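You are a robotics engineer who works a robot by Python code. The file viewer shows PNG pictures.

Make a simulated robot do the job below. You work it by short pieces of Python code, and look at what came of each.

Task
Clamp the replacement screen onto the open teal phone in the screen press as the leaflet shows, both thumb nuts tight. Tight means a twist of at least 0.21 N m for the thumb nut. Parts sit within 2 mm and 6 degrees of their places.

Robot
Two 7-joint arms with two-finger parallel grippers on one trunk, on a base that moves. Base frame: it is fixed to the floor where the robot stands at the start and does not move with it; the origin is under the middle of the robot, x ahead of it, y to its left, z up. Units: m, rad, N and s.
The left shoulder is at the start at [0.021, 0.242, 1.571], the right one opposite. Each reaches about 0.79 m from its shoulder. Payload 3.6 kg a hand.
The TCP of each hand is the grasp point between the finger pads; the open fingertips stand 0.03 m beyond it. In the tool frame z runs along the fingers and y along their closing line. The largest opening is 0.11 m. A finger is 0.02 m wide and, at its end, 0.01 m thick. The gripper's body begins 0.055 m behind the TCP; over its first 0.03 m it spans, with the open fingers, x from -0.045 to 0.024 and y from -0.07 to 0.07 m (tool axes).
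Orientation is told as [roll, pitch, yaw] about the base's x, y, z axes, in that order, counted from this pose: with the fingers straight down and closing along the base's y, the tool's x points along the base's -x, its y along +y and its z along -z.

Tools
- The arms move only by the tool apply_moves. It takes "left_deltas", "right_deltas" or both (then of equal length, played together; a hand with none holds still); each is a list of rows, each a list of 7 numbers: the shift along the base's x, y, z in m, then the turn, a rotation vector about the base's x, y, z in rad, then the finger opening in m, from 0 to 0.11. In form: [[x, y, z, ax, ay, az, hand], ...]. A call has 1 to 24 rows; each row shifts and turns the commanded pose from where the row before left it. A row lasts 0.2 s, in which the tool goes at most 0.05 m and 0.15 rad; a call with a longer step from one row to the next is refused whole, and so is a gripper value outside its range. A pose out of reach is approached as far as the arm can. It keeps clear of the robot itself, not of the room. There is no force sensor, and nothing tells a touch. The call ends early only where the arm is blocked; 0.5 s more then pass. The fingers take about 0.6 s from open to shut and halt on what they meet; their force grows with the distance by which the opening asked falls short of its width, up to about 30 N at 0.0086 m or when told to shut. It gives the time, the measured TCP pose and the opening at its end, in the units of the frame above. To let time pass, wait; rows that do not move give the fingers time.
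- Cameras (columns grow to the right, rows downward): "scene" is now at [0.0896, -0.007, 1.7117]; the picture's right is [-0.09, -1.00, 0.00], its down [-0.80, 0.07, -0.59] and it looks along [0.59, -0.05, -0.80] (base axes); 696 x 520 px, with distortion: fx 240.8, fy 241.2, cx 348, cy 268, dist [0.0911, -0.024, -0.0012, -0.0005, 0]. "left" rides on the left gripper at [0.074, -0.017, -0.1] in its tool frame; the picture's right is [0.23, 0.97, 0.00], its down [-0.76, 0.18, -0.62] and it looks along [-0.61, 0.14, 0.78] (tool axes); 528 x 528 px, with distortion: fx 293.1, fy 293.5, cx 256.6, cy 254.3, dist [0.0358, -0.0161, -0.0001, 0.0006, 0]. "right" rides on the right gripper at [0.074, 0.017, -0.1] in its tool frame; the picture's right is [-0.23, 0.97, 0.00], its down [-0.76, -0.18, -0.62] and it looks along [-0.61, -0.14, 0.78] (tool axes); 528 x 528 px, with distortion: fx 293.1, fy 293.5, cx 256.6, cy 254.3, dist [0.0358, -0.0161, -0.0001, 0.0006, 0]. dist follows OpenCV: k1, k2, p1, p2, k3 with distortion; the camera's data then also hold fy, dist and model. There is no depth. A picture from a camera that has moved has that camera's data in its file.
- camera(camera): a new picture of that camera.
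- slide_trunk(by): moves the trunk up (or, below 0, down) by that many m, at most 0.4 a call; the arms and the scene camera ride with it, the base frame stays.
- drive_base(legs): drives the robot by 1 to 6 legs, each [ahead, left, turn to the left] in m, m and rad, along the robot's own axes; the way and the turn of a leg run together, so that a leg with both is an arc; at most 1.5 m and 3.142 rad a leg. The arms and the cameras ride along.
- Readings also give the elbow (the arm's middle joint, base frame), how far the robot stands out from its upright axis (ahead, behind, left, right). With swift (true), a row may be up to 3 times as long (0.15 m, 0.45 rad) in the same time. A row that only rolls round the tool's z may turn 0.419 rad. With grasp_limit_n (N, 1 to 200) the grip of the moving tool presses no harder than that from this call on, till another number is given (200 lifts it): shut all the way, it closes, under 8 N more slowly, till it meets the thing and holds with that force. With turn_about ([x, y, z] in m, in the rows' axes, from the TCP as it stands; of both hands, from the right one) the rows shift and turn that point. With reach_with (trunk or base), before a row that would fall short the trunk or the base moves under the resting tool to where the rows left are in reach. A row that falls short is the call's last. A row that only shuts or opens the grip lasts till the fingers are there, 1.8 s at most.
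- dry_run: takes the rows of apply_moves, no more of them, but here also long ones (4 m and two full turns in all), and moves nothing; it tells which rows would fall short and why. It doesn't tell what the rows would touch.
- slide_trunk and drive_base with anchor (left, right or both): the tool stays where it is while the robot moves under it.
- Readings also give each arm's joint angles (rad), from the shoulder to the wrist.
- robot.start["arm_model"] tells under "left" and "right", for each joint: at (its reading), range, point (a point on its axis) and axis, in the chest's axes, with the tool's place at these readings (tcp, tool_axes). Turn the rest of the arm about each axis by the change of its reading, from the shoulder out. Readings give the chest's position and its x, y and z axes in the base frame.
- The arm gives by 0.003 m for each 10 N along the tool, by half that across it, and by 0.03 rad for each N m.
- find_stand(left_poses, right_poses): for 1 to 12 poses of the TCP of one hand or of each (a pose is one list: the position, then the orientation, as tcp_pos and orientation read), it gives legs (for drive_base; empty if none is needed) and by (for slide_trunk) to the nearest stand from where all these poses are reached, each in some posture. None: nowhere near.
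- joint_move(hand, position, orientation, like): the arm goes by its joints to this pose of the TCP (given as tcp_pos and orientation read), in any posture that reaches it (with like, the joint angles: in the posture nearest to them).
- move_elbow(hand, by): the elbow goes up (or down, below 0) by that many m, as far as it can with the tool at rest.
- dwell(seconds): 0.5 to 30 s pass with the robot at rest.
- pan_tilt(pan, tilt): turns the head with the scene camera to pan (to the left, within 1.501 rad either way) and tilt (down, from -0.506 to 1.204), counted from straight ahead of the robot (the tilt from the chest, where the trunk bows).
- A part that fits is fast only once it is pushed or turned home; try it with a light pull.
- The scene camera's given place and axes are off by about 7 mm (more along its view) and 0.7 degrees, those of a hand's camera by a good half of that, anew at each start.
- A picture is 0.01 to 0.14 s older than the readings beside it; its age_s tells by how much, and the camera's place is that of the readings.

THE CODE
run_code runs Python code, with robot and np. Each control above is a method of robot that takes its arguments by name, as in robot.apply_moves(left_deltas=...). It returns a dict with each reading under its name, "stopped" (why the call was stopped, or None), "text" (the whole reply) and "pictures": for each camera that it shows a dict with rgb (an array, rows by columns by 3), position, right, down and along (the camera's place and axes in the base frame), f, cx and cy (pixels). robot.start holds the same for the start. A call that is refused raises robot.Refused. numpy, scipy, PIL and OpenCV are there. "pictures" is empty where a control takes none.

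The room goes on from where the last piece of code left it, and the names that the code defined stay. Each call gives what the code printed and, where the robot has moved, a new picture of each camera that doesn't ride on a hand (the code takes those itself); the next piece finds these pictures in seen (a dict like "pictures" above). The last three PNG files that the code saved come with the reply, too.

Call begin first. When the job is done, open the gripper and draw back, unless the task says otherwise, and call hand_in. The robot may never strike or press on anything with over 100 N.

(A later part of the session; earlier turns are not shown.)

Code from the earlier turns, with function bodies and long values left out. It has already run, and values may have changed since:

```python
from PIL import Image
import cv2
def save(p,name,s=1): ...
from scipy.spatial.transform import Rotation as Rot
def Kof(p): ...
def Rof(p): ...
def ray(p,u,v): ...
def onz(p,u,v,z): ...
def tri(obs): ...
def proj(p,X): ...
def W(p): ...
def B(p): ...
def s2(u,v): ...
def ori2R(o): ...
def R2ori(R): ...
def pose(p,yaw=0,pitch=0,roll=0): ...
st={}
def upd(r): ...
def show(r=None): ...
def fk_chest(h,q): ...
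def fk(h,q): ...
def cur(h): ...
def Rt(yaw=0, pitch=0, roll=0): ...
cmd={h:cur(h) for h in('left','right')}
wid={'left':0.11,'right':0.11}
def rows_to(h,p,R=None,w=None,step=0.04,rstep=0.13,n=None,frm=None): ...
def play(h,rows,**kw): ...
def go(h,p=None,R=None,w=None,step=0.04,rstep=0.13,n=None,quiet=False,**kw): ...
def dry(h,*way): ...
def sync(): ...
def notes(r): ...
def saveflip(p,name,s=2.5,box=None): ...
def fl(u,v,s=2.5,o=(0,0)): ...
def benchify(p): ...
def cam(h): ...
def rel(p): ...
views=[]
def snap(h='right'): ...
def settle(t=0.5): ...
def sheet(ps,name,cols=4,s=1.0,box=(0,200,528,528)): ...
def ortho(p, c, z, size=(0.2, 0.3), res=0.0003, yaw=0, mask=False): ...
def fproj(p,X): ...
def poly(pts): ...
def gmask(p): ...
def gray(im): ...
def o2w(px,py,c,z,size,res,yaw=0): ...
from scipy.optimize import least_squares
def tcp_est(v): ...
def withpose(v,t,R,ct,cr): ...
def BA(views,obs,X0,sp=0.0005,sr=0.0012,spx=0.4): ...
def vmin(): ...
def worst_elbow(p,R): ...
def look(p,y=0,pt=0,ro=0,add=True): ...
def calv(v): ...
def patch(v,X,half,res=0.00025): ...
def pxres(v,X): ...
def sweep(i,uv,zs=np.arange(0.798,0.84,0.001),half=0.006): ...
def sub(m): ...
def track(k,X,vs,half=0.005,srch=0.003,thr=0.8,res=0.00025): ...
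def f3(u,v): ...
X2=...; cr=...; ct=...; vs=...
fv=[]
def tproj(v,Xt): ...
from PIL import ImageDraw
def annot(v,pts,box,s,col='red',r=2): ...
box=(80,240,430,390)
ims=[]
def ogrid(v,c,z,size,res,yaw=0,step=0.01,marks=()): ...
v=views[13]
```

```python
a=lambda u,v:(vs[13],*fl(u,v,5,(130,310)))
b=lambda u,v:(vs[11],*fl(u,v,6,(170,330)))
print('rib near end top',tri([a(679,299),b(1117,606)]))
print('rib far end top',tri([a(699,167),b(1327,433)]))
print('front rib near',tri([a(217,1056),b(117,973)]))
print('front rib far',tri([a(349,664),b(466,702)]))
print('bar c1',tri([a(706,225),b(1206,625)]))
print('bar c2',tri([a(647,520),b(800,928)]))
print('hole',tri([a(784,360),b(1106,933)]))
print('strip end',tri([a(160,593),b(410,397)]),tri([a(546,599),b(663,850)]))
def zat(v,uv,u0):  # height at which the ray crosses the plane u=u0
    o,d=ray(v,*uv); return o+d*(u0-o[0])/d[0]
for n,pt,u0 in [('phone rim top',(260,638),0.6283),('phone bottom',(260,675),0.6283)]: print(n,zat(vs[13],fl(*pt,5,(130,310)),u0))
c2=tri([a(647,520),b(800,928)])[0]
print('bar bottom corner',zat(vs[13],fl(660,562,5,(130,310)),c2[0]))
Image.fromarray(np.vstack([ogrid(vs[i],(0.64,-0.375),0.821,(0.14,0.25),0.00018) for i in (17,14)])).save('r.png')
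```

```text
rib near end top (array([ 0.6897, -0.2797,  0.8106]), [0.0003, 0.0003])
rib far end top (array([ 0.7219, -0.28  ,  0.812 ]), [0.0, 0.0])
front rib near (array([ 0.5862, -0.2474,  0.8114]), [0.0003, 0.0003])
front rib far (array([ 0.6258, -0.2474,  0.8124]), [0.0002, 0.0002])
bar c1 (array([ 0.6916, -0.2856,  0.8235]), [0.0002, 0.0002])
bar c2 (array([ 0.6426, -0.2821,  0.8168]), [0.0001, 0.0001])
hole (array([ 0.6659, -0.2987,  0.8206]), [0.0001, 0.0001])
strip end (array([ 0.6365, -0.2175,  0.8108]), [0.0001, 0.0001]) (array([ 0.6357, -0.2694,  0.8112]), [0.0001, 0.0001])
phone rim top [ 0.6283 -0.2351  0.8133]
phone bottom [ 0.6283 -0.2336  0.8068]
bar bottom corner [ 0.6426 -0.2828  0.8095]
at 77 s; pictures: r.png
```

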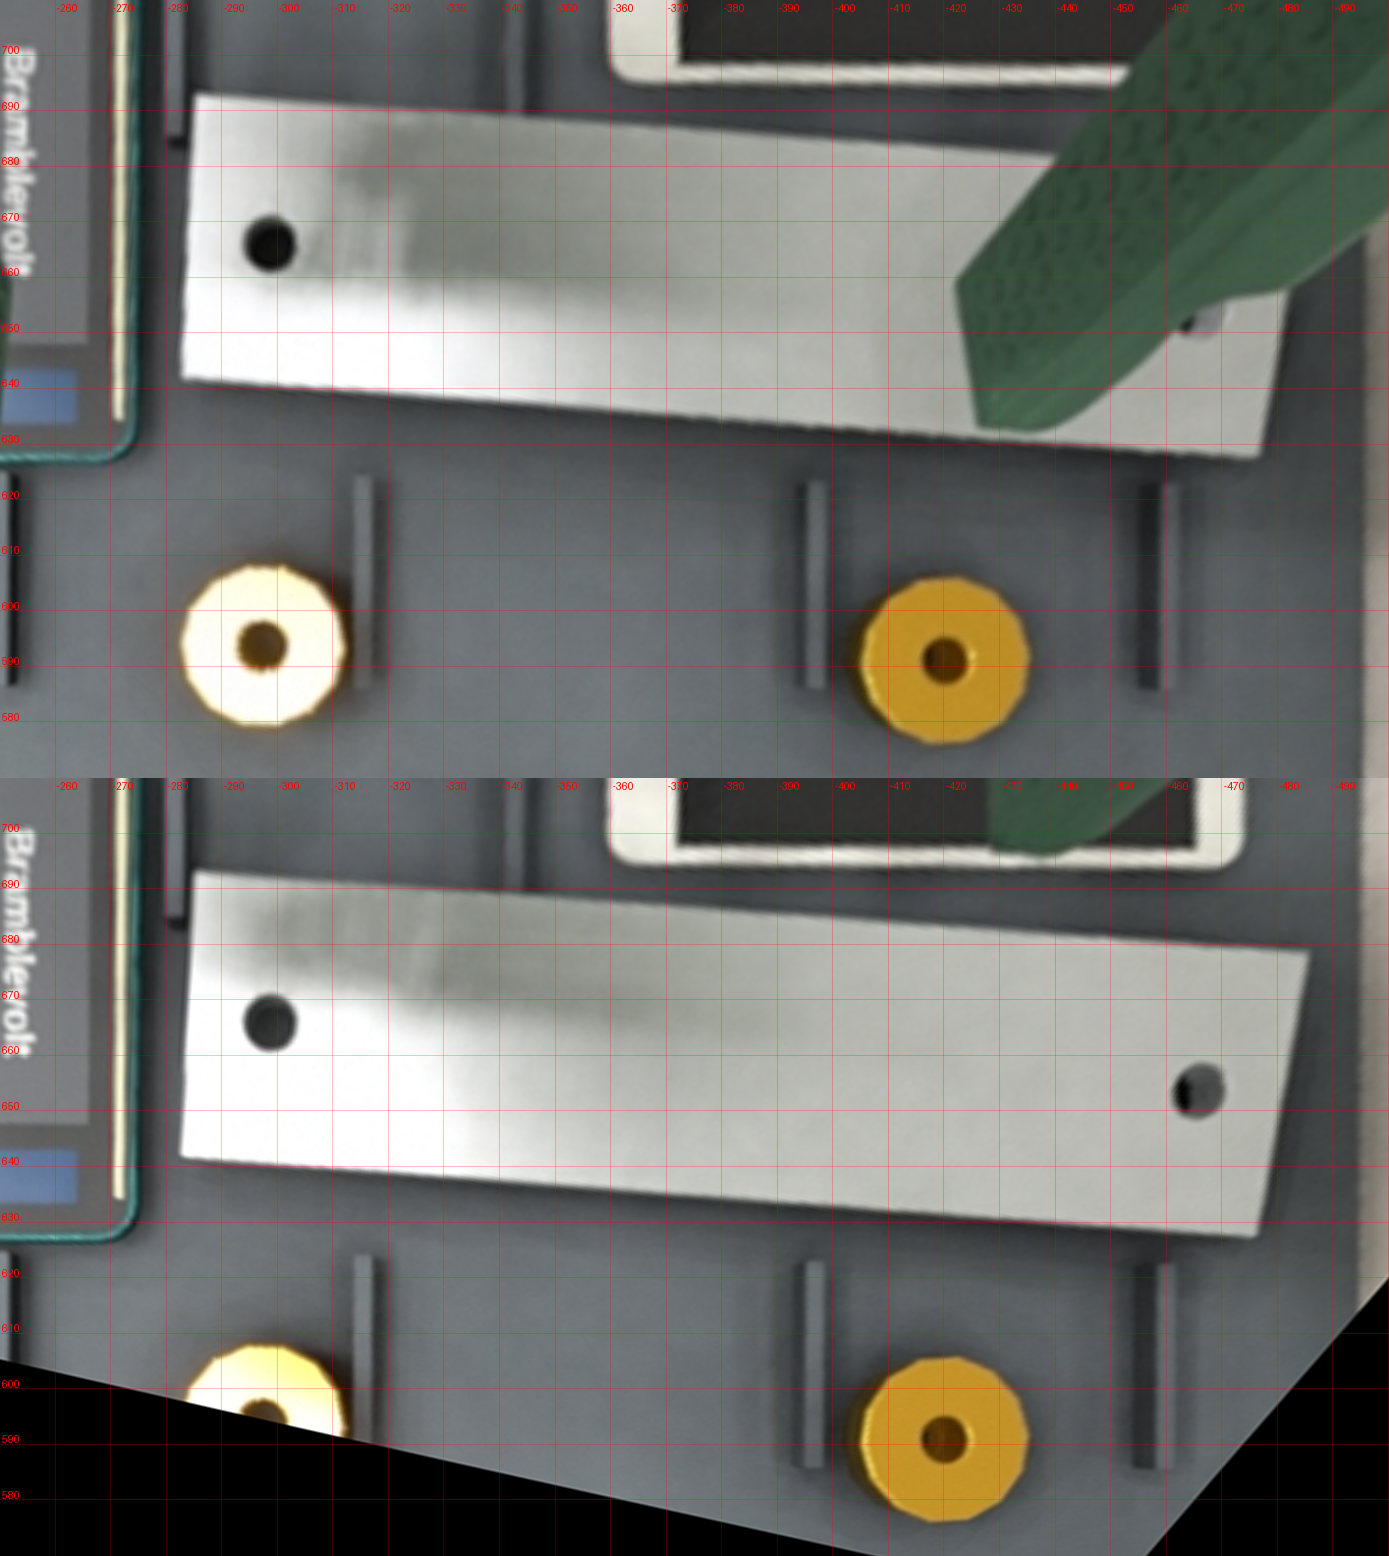

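```python
for i in range(11,19):
    v=views[i]; Rv=Rof(vs[i])@cr.T; tv=vs[i]['position']-Rv@ct
    print(i,(tv-v['cmd'][0])*1000,Rot.from_matrix(Rv@v['cmd'][1].T).as_rotvec())
off=np.mean([ (vs[i]['position']-Rof(vs[i])@cr.T@ct)-views[i]['cmd'][0] for i in range(11,19)],0); print(off)
cmd['right']=(cmd['right'][0]+off,cmd['right'][1])
REFV=list(vs)
REF={}
def addref(k,X,half=0.005):
    cand=sorted([(pxres(v,X),j) for j,v in enumerate(REFV) if patch(v,X,half+0.001,0.001)[1]],reverse=True)
    REF[k]=(X,cv2.GaussianBlur(patch(REFV[cand[0][1]],X,half)[0],(0,0),1.5))
for k in X2: addref(k,X2[k])
PRESS=['far','near','tri','stain','c1','c2','c3','s1','s2','s3']
def shot():
    settle(); v=snap(); v['raw']={k:v[k] for k in('position','right','down','along')}; v['est']=tcp_est(v)
    q=calv(v); print('est',v['est'][0],'d',(v['est'][0]-v['cmd'][0])*1000,'drot',Rot.from_matrix(v['est'][1]@v['cmd'][1].T).as_rotvec(),'w',v['w'],'q7',v['q'][6],'vmin',round(vmin(),3))
    return q
def loc(v,keys,verbose=True):
    ob=[]
    for k in keys:
        X,ref=REF[k]; uv=fproj(v,X)[0]
        if not(8<uv[0]<520 and 8<uv[1]<285): continue
        p=cv2.GaussianBlur(gray(ortho(v,X[:2],X[2],(0.016,0.016),0.00025)),(0,0),1.0); s=sub(cv2.matchTemplate(p,ref,cv2.TM_CCOEFF_NORMED))
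        if s and s[2]>0.8: ob.append((X,fproj(v,X+[-s[1]*0.00025,-s[0]*0.00025,0])[0]))
    if not ob: print('no landmarks'); return v
    Xs=np.array([o[0] for o in ob]);U=np.array([o[1] for o in ob]); t,R=v['est']
    mk=lambda x:withpose(v,t+x[:3],Rot.from_rotvec(x[3:]).as_matrix()@R,ct,cr)
    s=least_squares(lambda x:np.concatenate([((fproj(mk(x),Xs)-U)/0.3).ravel(),x[:3]/0.0005,x[3:]/0.001]),np.zeros(6),loss='soft_l1',x_scale=0.001)
    q=mk(s.x); q['est']=(t+s.x[:3],Rot.from_rotvec(s.x[3:]).as_matrix()@R)
    if verbose: print('loc n',len(ob),'tcp',q['est'][0],'shift',s.x[:3]*1000,'rms px',round(float(np.sqrt(np.mean((fproj(q,Xs)-U)**2))),2))
    return q
YB=-0.009
go('right',[0.70,-0.27,0.93],Rt(YB),w=0.068)
go('right',[0.7345,-0.2442,0.86],Rt(YB),w=0.068)
v=shot(); v=loc(v,['ring','B','t','mah','li','sh','bl1'])
def fing(v,w,ztip=None,t=None,R=None):
    t=v['est'][0] if t is None else t; R=v['est'][1] if R is None else R; out=[]
    for s in(-1,1):
        a=w/2+0.0013; out.append([t+R@np.array([x,s*y,0.03]) for x,y in[(-.01,a),(.01,a),(.01,a+.01),(-.01,a+.01),(-.01,a)]])
    return out
Image.fromarray(ogrid(v,(0.72,-0.25),0.811,(0.1,0.12),0.00012,marks=fing(v,v['w']))).save('r.png'); saveflip(v,'r2.png',3,(0,200,528,528))
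```

```text
11 [-1.017  -0.1605 -2.5633] [ 0.0029  0.0028 -0.0006]
12 [-1.1303  0.2596 -1.5123] [-0.0001  0.0052  0.0006]
13 [-2.721  -0.3891 -0.6475] [ 0.0034 -0.001   0.0005]
14 [-1.407   0.218  -1.2622] [0.0022 0.0024 0.0039]
15 [-1.757   0.4352 -0.6083] [0.0053 0.0018 0.0031]
16 [-1.9786 -0.8117 -1.564 ] [ 0.002   0.0013 -0.001 ]
17 [-1.1614  0.4235 -2.2873] [0.0022 0.0014 0.0013]
18 [-1.6938 -0.1676 -0.8985] [0.0007 0.0027 0.0005]
[-0.0016 -0.     -0.0014]
right at [ 0.7008 -0.2693  0.9292] err [ 0.8009  0.6743 -0.8   ] rot err [ 0.     0.002 -0.002] w 0.068 elbow [ 0.4437 -0.396   1.1608] ok True
right at [ 0.7351 -0.2434  0.8601] err [0.6164 0.8155 0.1   ] rot err [ 0.     0.004 -0.001] w 0.068 elbow [ 0.4758 -0.3455  1.1302] ok True
est [ 0.7348 -0.2436  0.8603] d [0.3093 0.6274 0.2755] drot [-0.0004  0.0002 -0.0006] w 0.068 q7 0.963 vmin -0.415
loc n 5 tcp [ 0.7342 -0.244   0.8601] shift [-0.603  -0.4727 -0.1451] rms px 0.12
at 79 s; pictures: scene, r.png, r2.png
```

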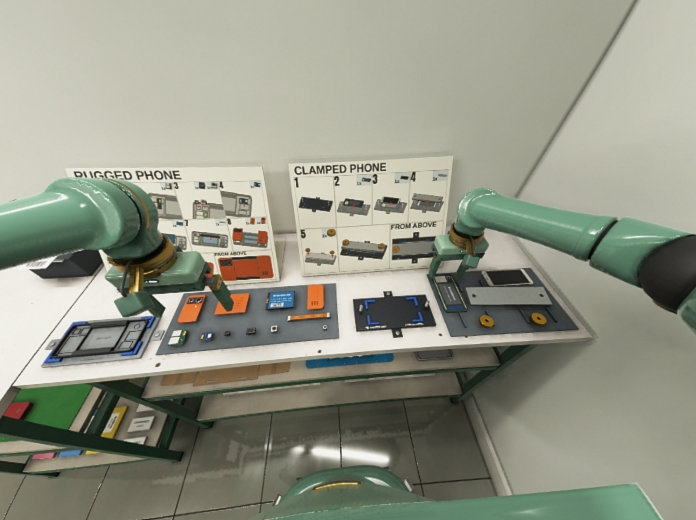

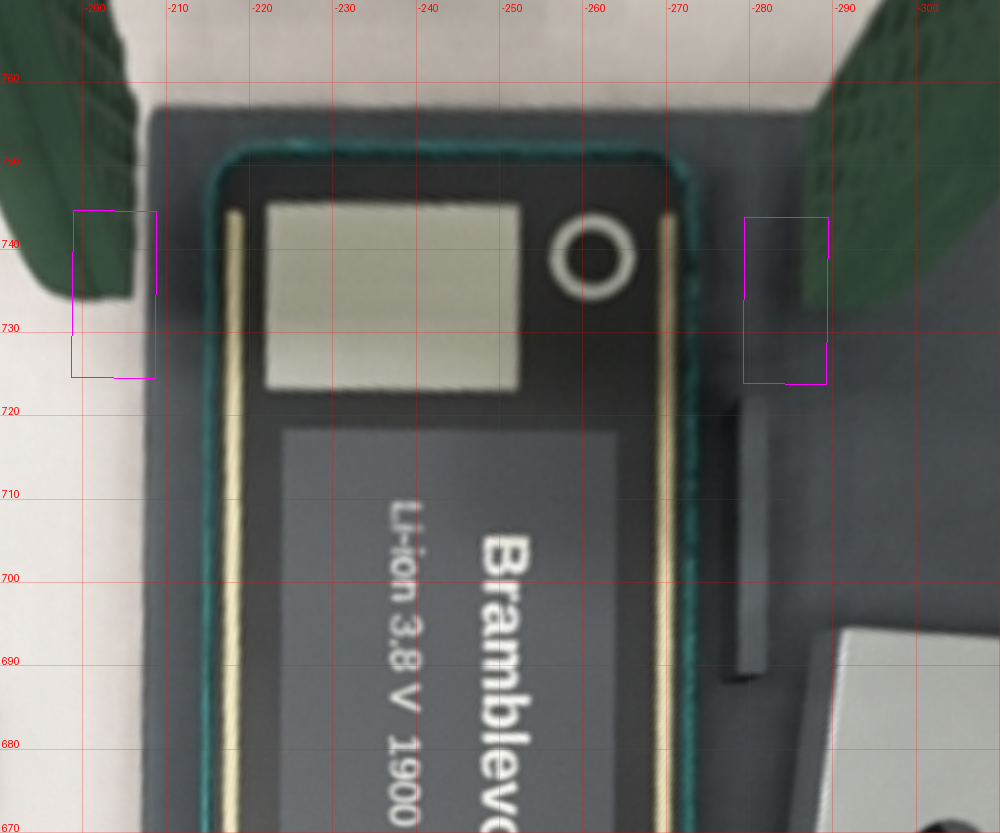

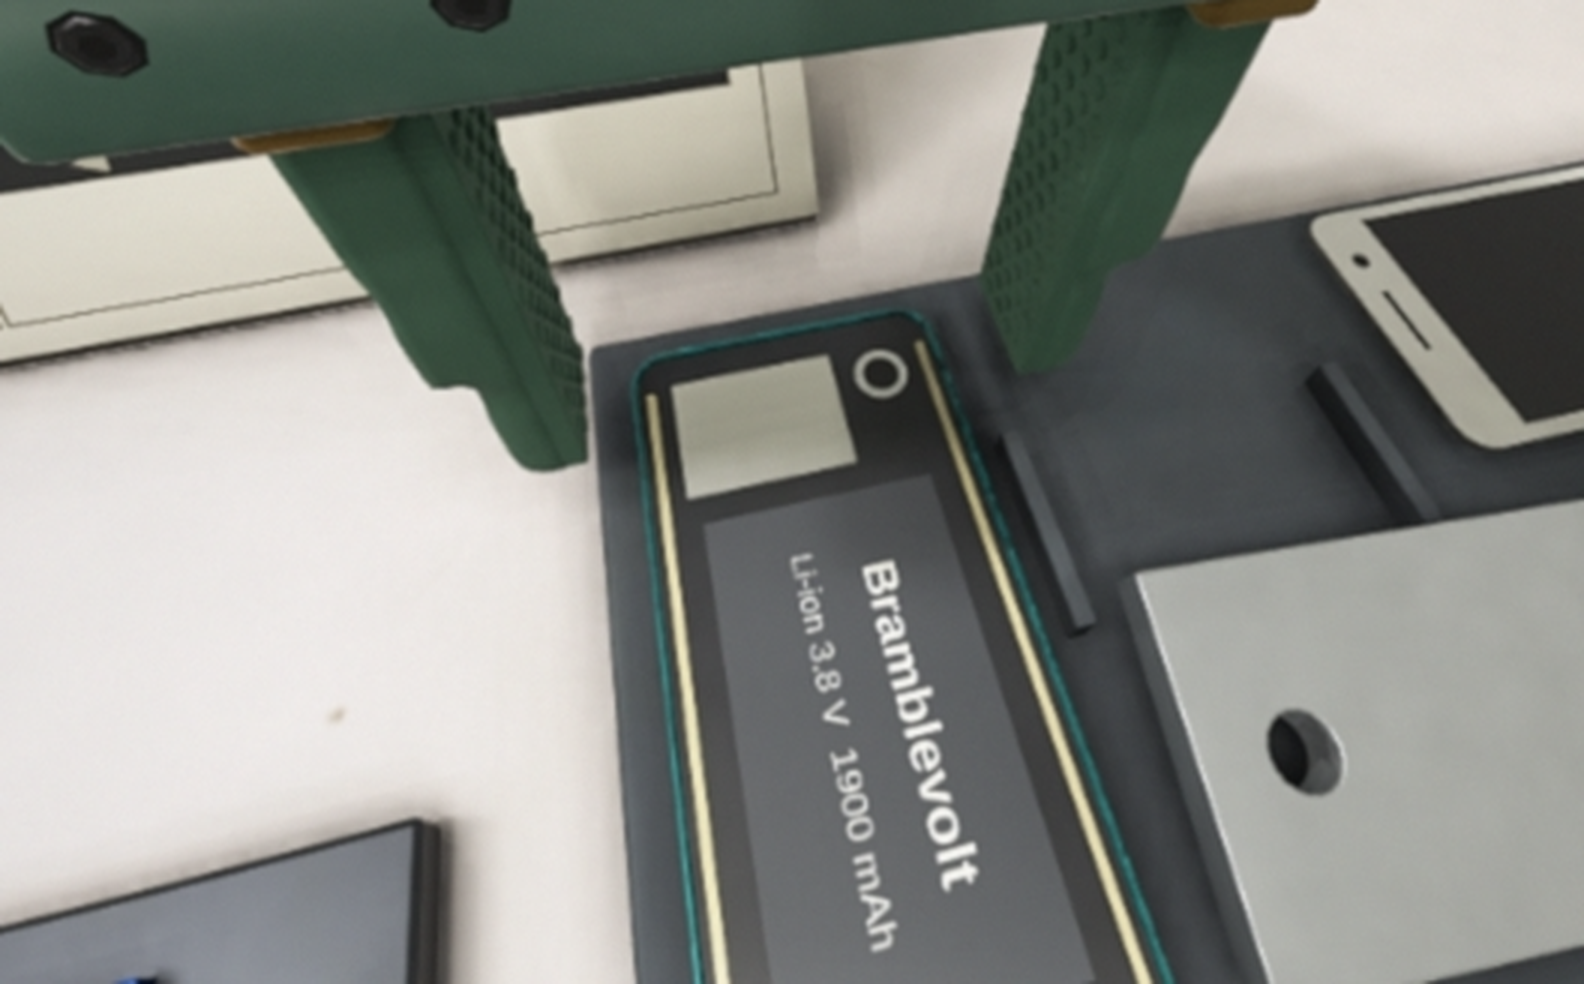

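```python
def grip(w,lim=None,h='right'):
    kw={} if lim is None else dict(grasp_limit_n=lim)
    r,ok=play(h,[[0,0,0,0,0,0,w]],**kw); wid[h]=w; settle(0.6); print('width',st[h+'_gripper_width']); return ok
go('right',[0.7357,-0.2442,0.8365],step=0.008)
v=shot()
grip(0.0,20)
v=shot(); v2=loc(v,['ring','B','t','mah','li','sh','bl1'])
saveflip(v,'r2.png',3,(0,200,528,528))
```

```text
right at [ 0.734  -0.2435  0.8361] err [-1.6931  0.6777 -0.4   ] rot err [ 0.001 -0.     0.   ] w 0.068 elbow [ 0.4773 -0.3395  1.1186] ok True
est [ 0.7366 -0.2442  0.8365] d [ 0.8501  0.0493 -0.034 ] drot [ 0.0001  0.0004 -0.0003] w 0.068 q7 0.913 vmin -0.406
width 0.0583
est [ 0.7368 -0.2441  0.8362] d [ 1.1303  0.0529 -0.2782] drot [-0.001   0.0005 -0.0003] w 0.0583 q7 0.913 vmin -0.405
loc n 5 tcp [ 0.7354 -0.2442  0.836 ] shift [-1.3903 -0.0483 -0.185 ] rms px 0.13
at 83 s; pictures: scene, r2.png
```

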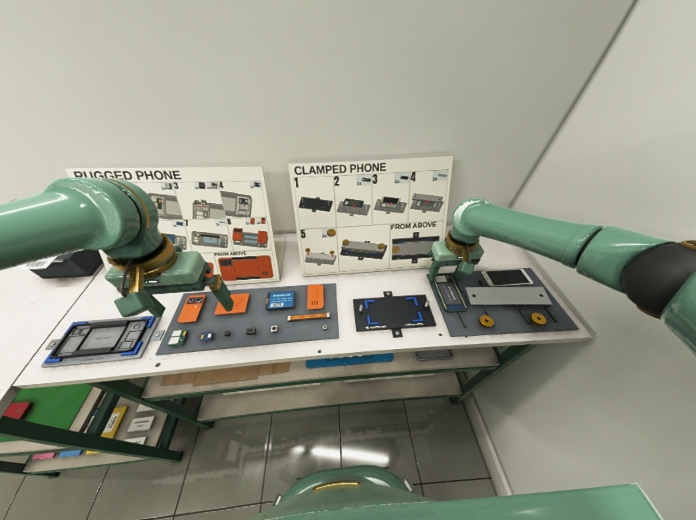

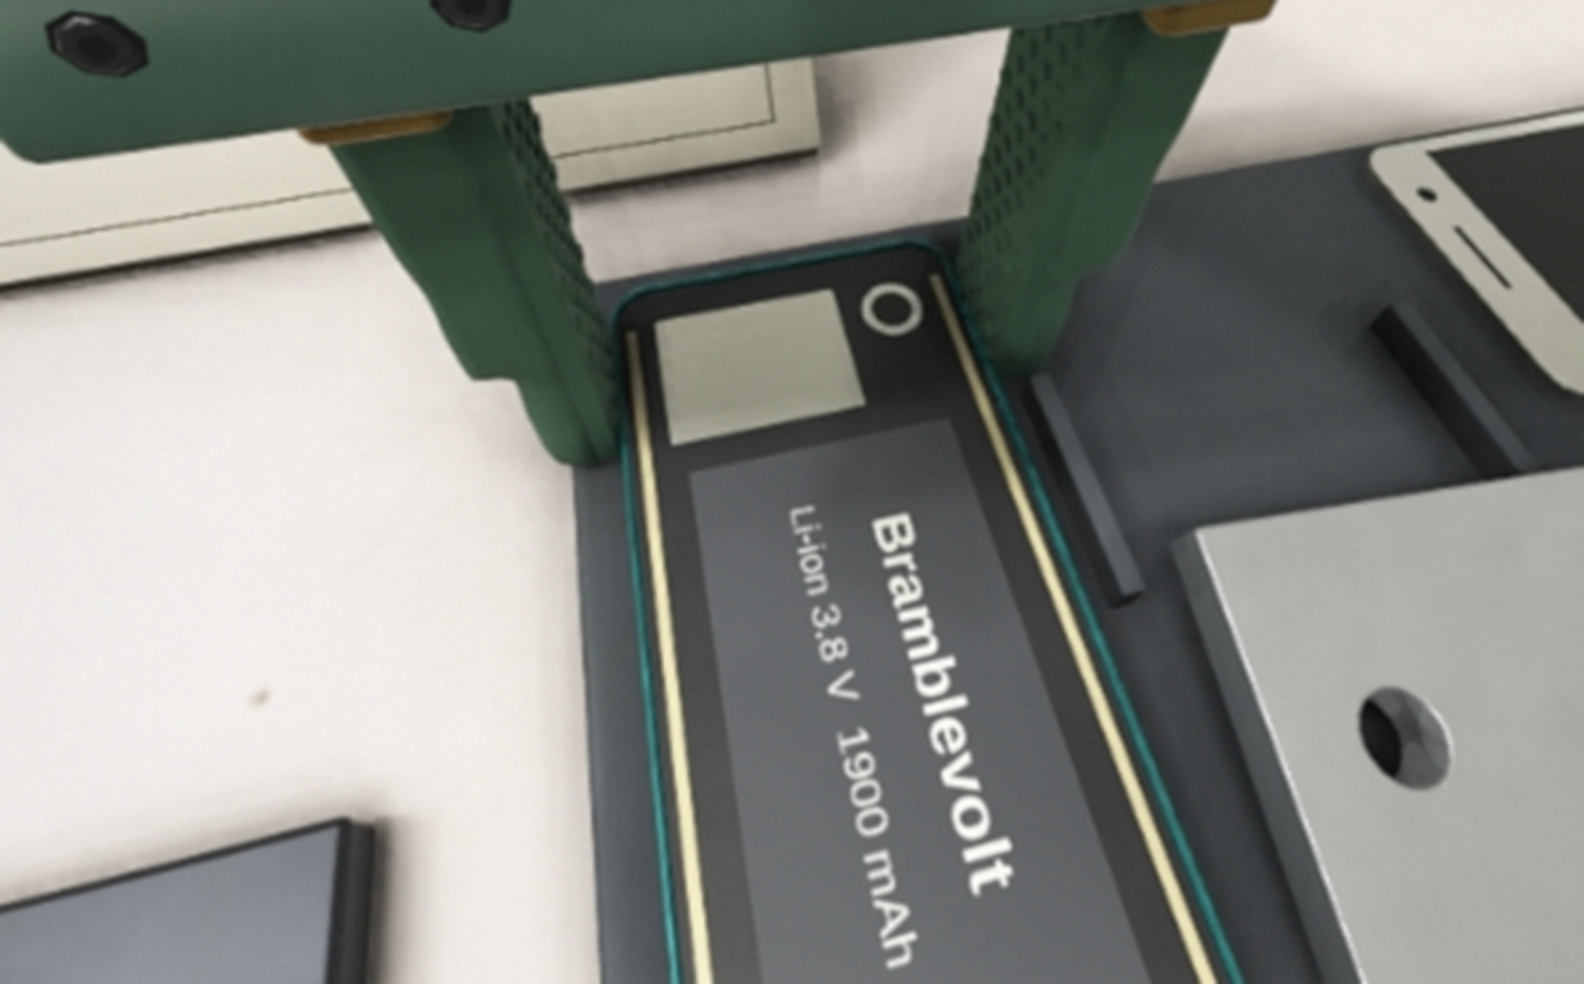

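```python
go('right',[0.7357,-0.2442,0.8385],step=0.002)
go('right',[0.7357,-0.2302,0.8385],step=0.003)
v=shot(); saveflip(v,'r.png',2,(0,200,528,528))
go('right',[0.7357,-0.2302,0.8365],step=0.001)
grip(0.068)
go('right',[0.7357,-0.2302,0.865],step=0.01)
go('right',[0.692,-0.2298,0.865])
v=shot(); v=loc(v,PRESS+['ear','fc','dc'])
Image.fromarray(ogrid(v,(0.69,-0.235),0.811,(0.15,0.13),0.00014,marks=fing(v,v['w']))).save('r2.png')
```

```text
right at [ 0.7369 -0.244   0.8383] err [ 1.2076  0.1819 -0.2   ] rot err [-0.001  0.     0.   ] w 0.0583 elbow [ 0.4777 -0.34    1.1178] ok True
right at [ 0.7357 -0.23    0.839 ] err [0.0083 0.1834 0.5   ] rot err [-0.001  0.     0.   ] w 0.0583 elbow [ 0.4861 -0.3373  1.1185] ok True
est [ 0.7364 -0.2299  0.8394] d [0.6786 0.284  0.9064] drot [-0.0012  0.0009  0.0006] w 0.0583 q7 0.955 vmin -0.402
right at [ 0.7355 -0.2299  0.839 ] err [-0.1802  0.2501  2.5   ] rot err [-0.003 -0.001 -0.001] w 0.0583 elbow [ 0.4861 -0.3373  1.1185] ok True
width 0.0685
right at [ 0.7373 -0.2315  0.8645] err [ 1.5937 -1.3321 -0.5   ] rot err [-0.    -0.003  0.002] w 0.0685 elbow [ 0.4811 -0.3439  1.1308] ok True
right at [ 0.6934 -0.2287  0.8654] err [1.4133 1.0614 0.4   ] rot err [-0.003 -0.003 -0.003] w 0.0685 elbow [ 0.4545 -0.3764  1.1328] ok True
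est [ 0.6931 -0.229   0.8655] d [1.1131 0.7814 0.463 ] drot [-0.0013  0.0008 -0.0002] w 0.0685 q7 1.129 vmin -0.443
loc n 3 tcp [ 0.692  -0.2295  0.8656] shift [-1.1596 -0.4726  0.1582] rms px 0.49
at 90 s; pictures: scene, r.png, r2.png
```

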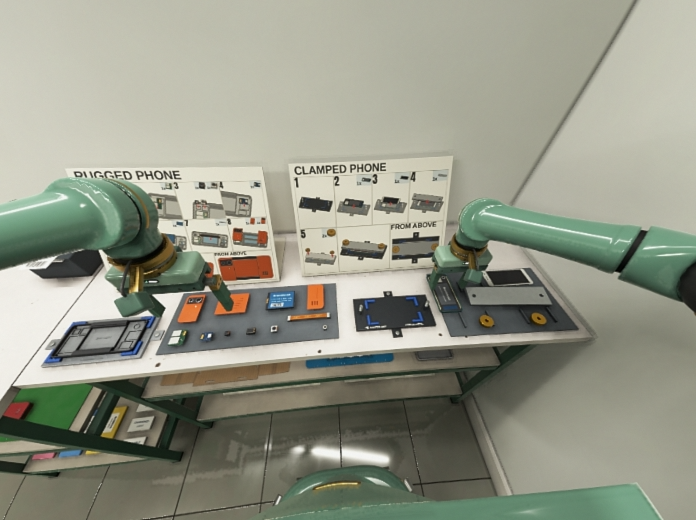

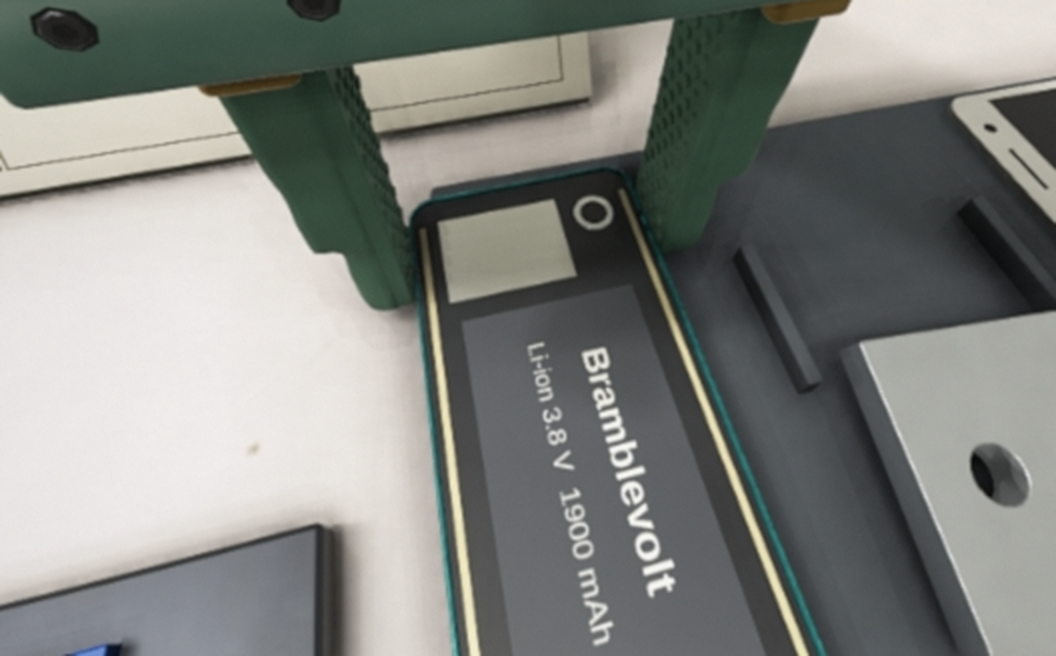

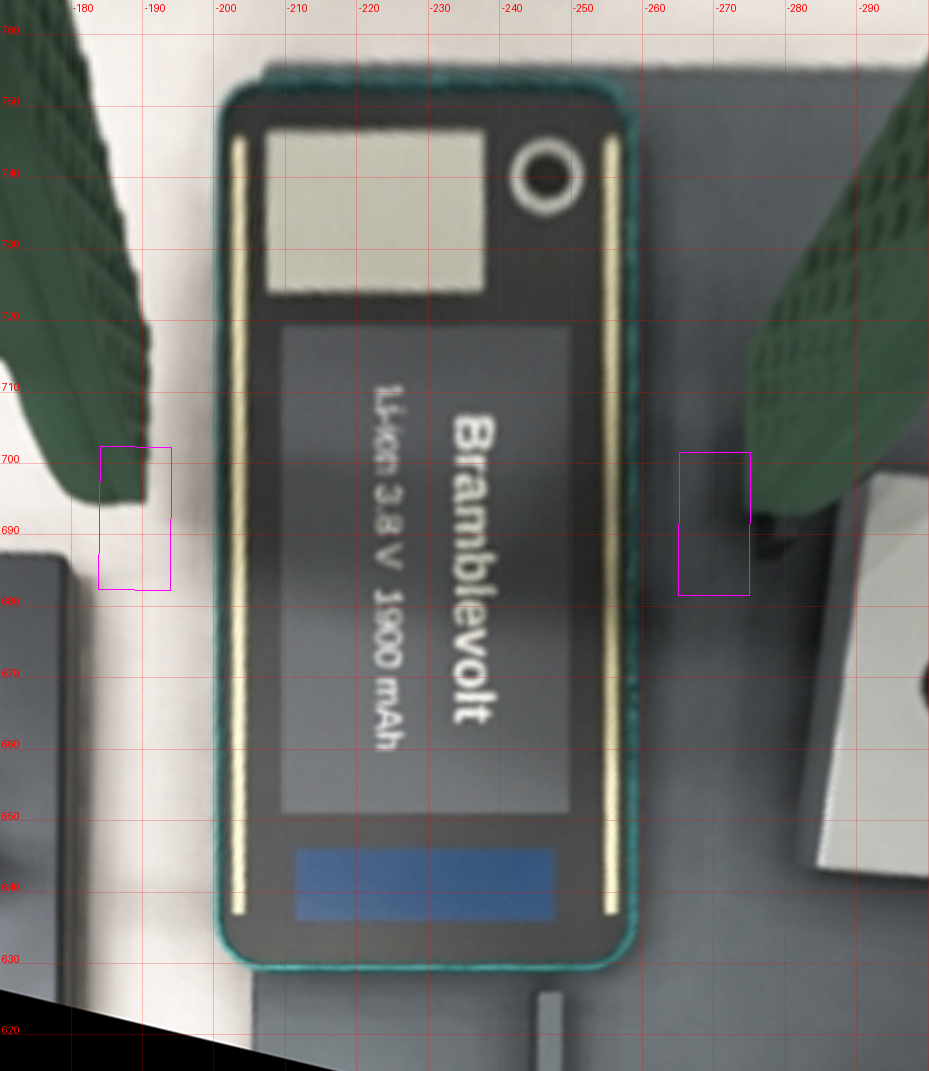

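```python
go('right',[0.6913,-0.2297,0.850],Rt(-0.002),w=0.065,step=0.008)
go('right',[0.6913,-0.2297,0.8365],step=0.005)
v=shot()
grip(0.0,20)
v=shot(); v=loc(v,PRESS+['ear','fc','dc']); G0=v
go('right',[0.6913,-0.2297,0.85],step=0.005)
go('right',[0.6913,-0.2297,0.89],step=0.015)
v=shot(); G1=v
def toolview(v):  # camera expressed in a hand frame: origin TCP, axes as the bench's for yaw 0
    return withpose(v,np.zeros(3),Rt(0),ct,cr)
zf=0.811-G0['est'][0][2]; print(zf)
Image.fromarray(np.hstack([ogrid(toolview(g),(0,0),zf,(0.14,0.09),0.00014) for g in (G0,G1)])).save('r2.png')
```

```text
right at [ 0.6934 -0.2304  0.85  ] err [ 2.1454 -0.7471  0.    ] rot err [-0.001  0.004  0.001] w 0.0652 elbow [ 0.4557 -0.3728  1.1253] ok True
right at [ 0.6925 -0.2298  0.8365] err [ 1.2084 -0.0974  0.    ] rot err [0.001 0.004 0.001] w 0.0652 elbow [ 0.455  -0.3684  1.1229] ok True
est [ 0.6924 -0.2298  0.8366] d [ 1.0782 -0.0639  0.0849] drot [-0.0016  0.0043  0.0013] w 0.0652 q7 1.075 vmin -0.435
width 0.0584
est [ 0.6916 -0.2306  0.8367] d [ 0.3247 -0.9358  0.2146] drot [0.0067 0.0029 0.0003] w 0.0584 q7 1.065 vmin -0.436
loc n 1 tcp [ 0.6916 -0.231   0.8373] shift [-0.0061 -0.3733  0.5508] rms px 0.06
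right at [ 0.6914 -0.2303  0.8499] err [ 0.0931 -0.5515 -0.1   ] rot err [ 0.008  0.003 -0.   ] w 0.0584 elbow [ 0.4564 -0.3702  1.1298] ok True
right at [ 0.6928 -0.2297  0.8895] err [ 1.4636  0.0244 -0.5   ] rot err [ 0.006  0.001 -0.   ] w 0.0584 elbow [ 0.454  -0.3836  1.1464] ok True
est [ 0.6919 -0.2298  0.8899] d [ 0.5624 -0.1027 -0.1369] drot [0.0069 0.0029 0.0004] w 0.0584 q7 1.15 vmin -0.449
-0.026265374393703023
at 96 s; pictures: scene, r2.png
```

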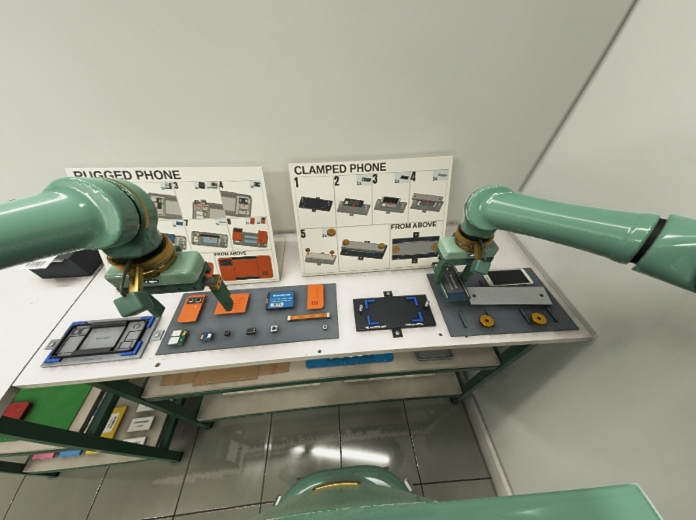

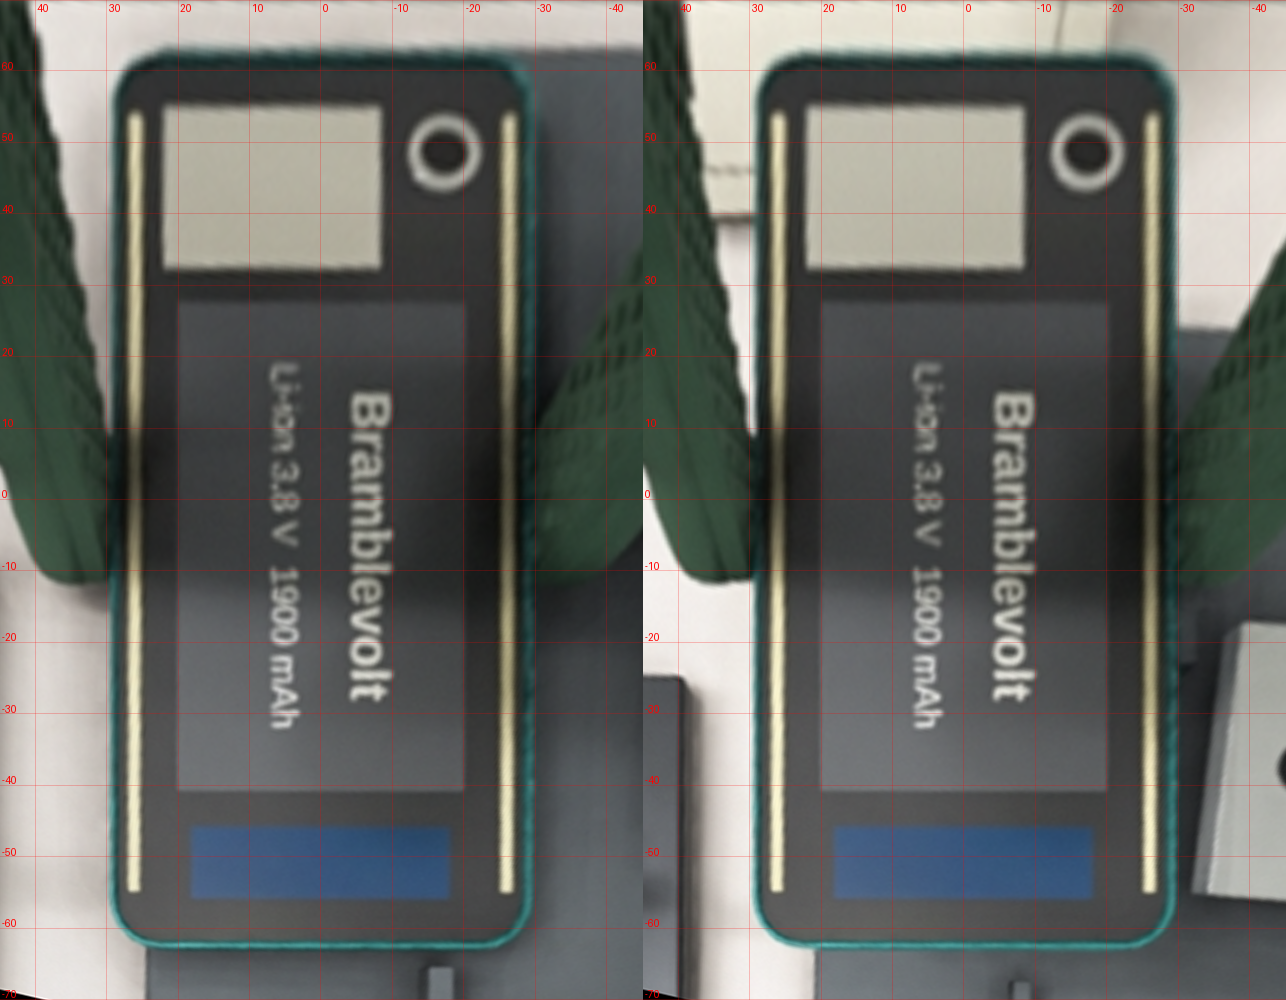

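```python
NEST=np.array([0.6432,-0.0800]); YP=np.pi/2+YB
# stud tops from two earlier top views
for a_,b_ in [((87,276),(112,805-625)),((1314,291),(1368,815-625))]:
    print('stud',tri([(vs[6],*fproj(vs[6],o2w(*a_,(0.643,-0.08),0.814,(0.1,0.22),0.00016))[0]),(vs[9],*fproj(vs[9],o2w(*b_,(0.643,-0.08),0.814,(0.1,0.22),0.00016))[0])]))
go('right',[0.68,-0.21,0.91],step=0.02)
go('right',[NEST[0],NEST[1]+0.0004,0.91],Rt(YP),step=0.02,rstep=0.1)
go('right',[NEST[0],NEST[1]+0.0004,0.862],step=0.01)
v=shot(); v=loc(v,PRESS)
def rect(t,R,L_,W_,zt,dx=0,dy=0):
    return [t+R@np.array([-dx+x*L_/2,dy+y*W_/2,zt]) for x,y in[(-1,-1),(1,-1),(1,1),(-1,1),(-1,-1)]]
Image.fromarray(ogrid(v,NEST,0.814,(0.12,0.22),0.00016,marks=[rect(*v['est'],0.1245,0.059,0.03,-0.0004)])).save('r.png'); saveflip(v,'r2.png',3,(0,200,528,528))
```

```text
stud (array([0.6439, 0.0043, 0.8461]), [0.0002, 0.0002])
stud (array([ 0.6415, -0.1624,  0.848 ]), [0.0001, 0.0001])
right at [ 0.6808 -0.2109  0.9103] err [ 0.8342 -0.9238  0.3   ] rot err [ 0.005  0.003 -0.   ] w 0.0584 elbow [ 0.4558 -0.3845  1.1572] ok True
right at [ 0.6434 -0.081   0.9094] err [ 0.2173 -1.4087 -0.6   ] rot err [ 0.0021  0.007  -0.0058] w 0.0584 elbow [ 0.4961 -0.3258  1.1279] ok True
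right at [ 0.6429 -0.08    0.8612] err [-0.2701 -0.3877 -0.8   ] rot err [0.001  0.002  0.0002] w 0.0584 elbow [ 0.4846 -0.3199  1.1   ] ok True
est [ 0.642  -0.0789  0.8617] d [-1.1663  0.704  -0.3421] drot [ 0.0001  0.003  -0.    ] w 0.0584 q7 0.054 vmin -0.385
loc n 5 tcp [ 0.6428 -0.0794  0.8622] shift [ 0.7244 -0.4888  0.5283] rms px 0.44
at 103 s; pictures: scene, r.png, r2.png
```

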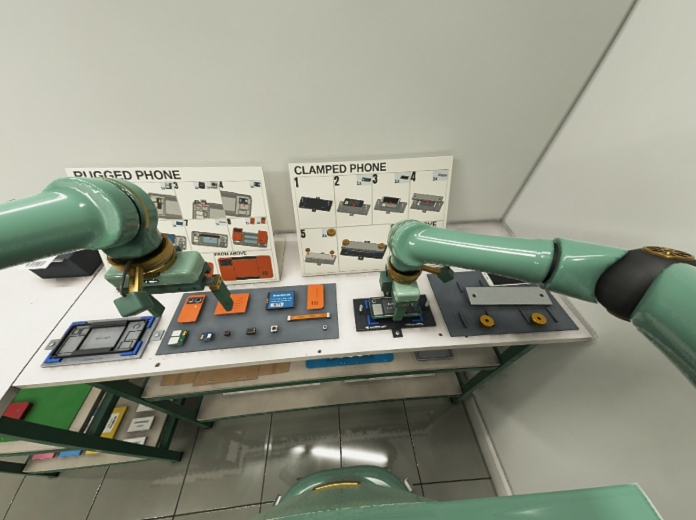

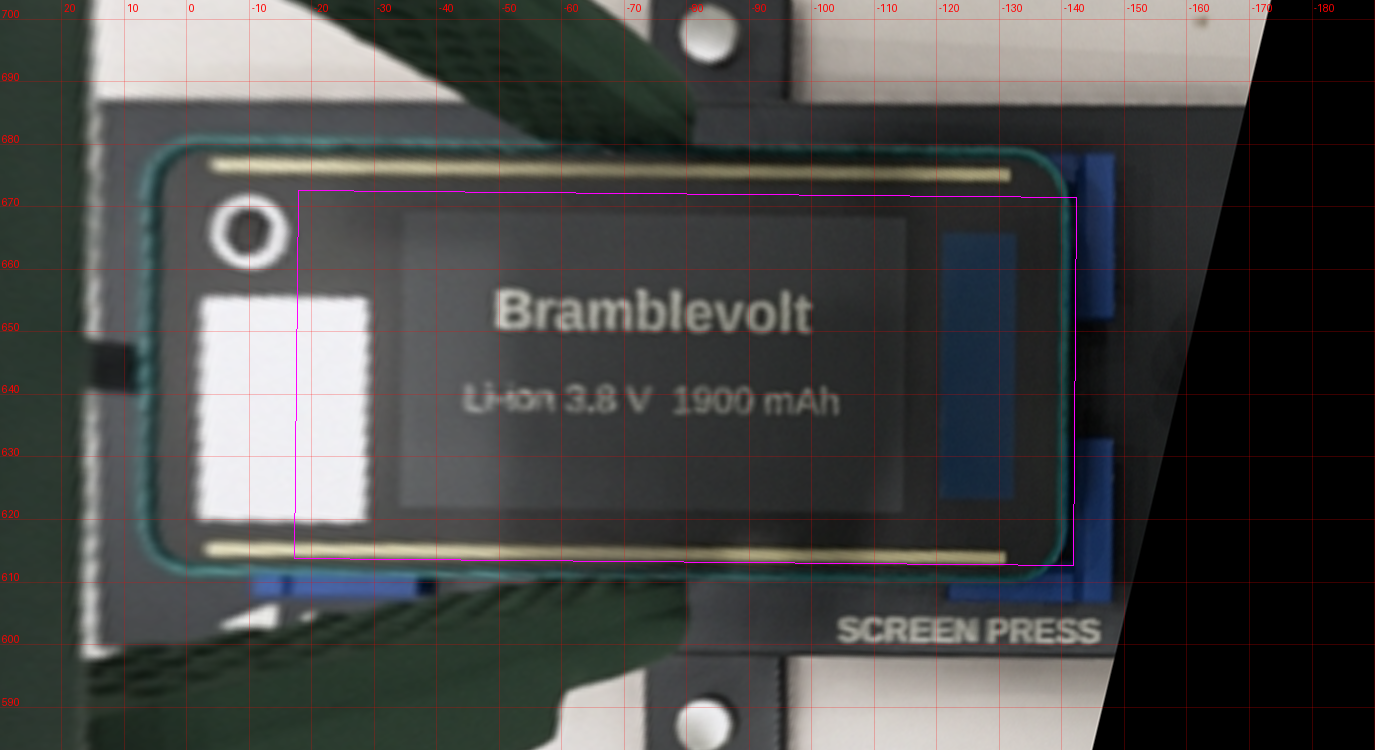

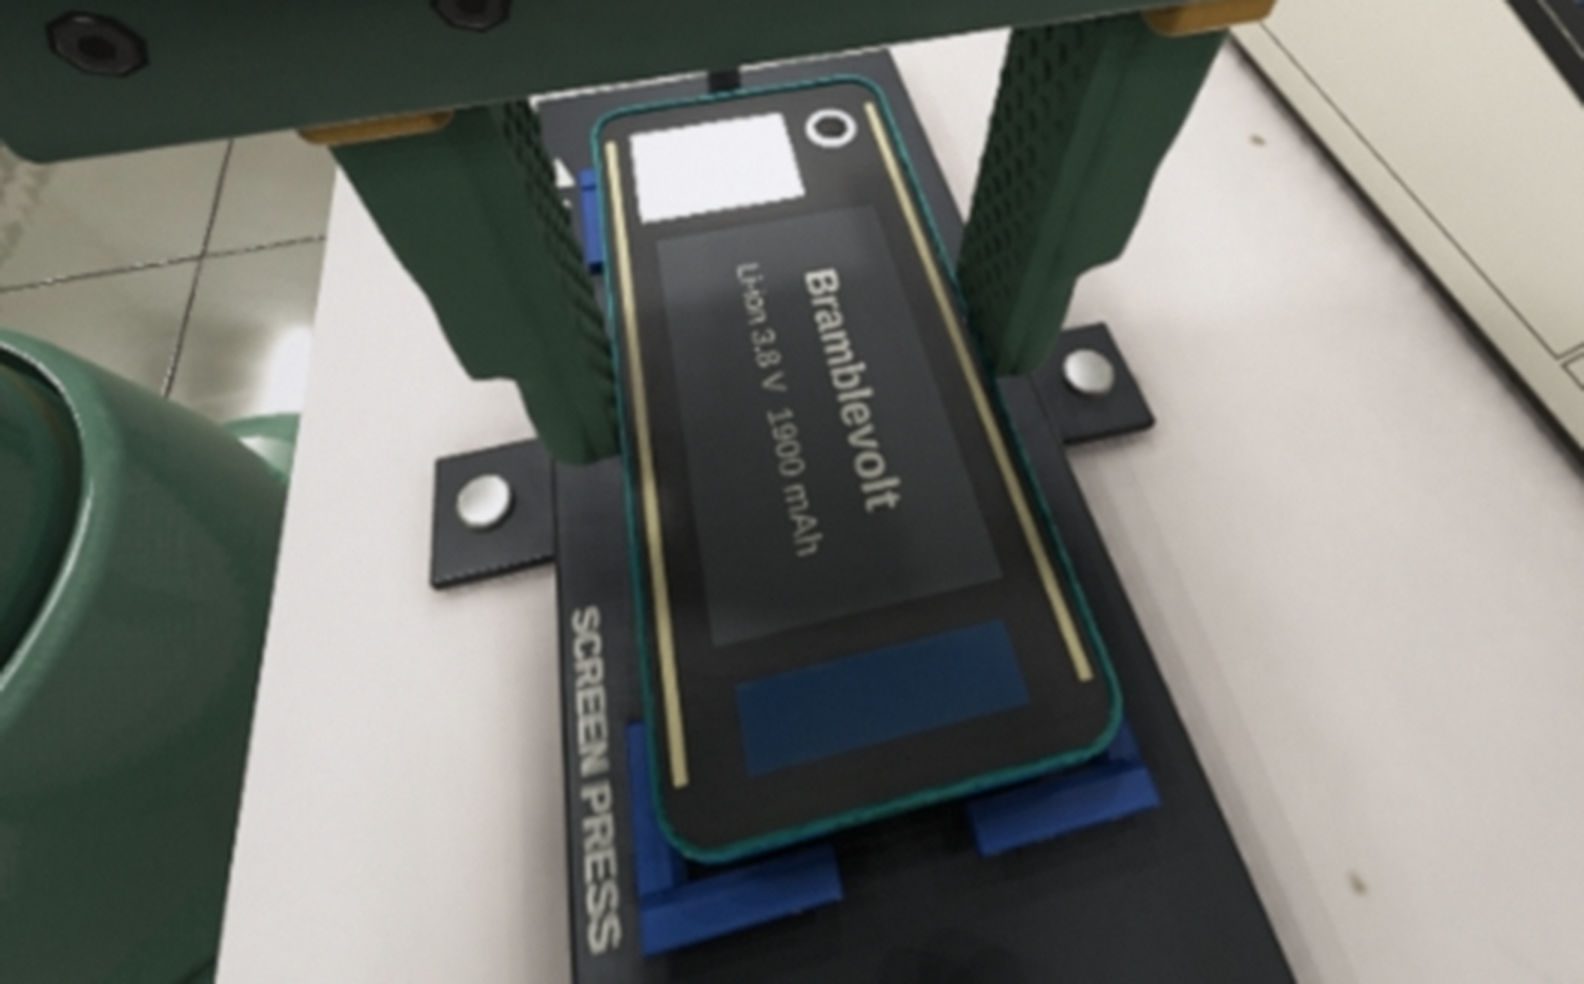

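```python
go('right',[NEST[0]+0.0003,NEST[1]+0.0003,0.850],step=0.004)
v=shot(); v=loc(v,PRESS)
go('right',[NEST[0]+0.0003,NEST[1]+0.0003,0.8432],step=0.002)
v=shot(); v=loc(v,PRESS)
Image.fromarray(ogrid(v,NEST,0.818,(0.12,0.22),0.00016)).save('r.png'); saveflip(v,'r2.png',3,(0,200,528,528))
Image.fromarray(np.hstack([ogrid(toolview(g),(0,0),zf,(0.14,0.09),0.00014) for g in (G1,v)])).save('r3.png')
```

```text
right at [ 0.6453 -0.0803  0.8496] err [ 1.7649 -0.5834 -0.4   ] rot err [0.     0.002  0.0002] w 0.0584 elbow [ 0.4861 -0.3162  1.0949] ok True
est [ 0.6437 -0.0796  0.8495] d [ 0.217   0.1233 -0.5282] drot [ 0.0004  0.0027 -0.0002] w 0.0584 q7 0.028 vmin -0.383
loc n 5 tcp [ 0.6436 -0.0802  0.8498] shift [-0.1281 -0.6265  0.3317] rms px 0.38
right at [ 0.6444 -0.0789  0.8446] err [0.8728 0.7929 1.4   ] rot err [-0.001   0.001   0.0012] w 0.0584 elbow [ 0.4854 -0.3159  1.0922] ok True
est [ 0.643  -0.0782  0.845 ] d [-0.5213  1.4679  1.811 ] drot [-0.0032  0.0001  0.0006] w 0.0584 q7 0.023 vmin -0.381
loc n 4 tcp [ 0.6433 -0.0794  0.844 ] shift [ 0.3448 -1.1365 -1.0063] rms px 0.24
at 106 s; pictures: scene, r.png, r2.png, r3.png
```

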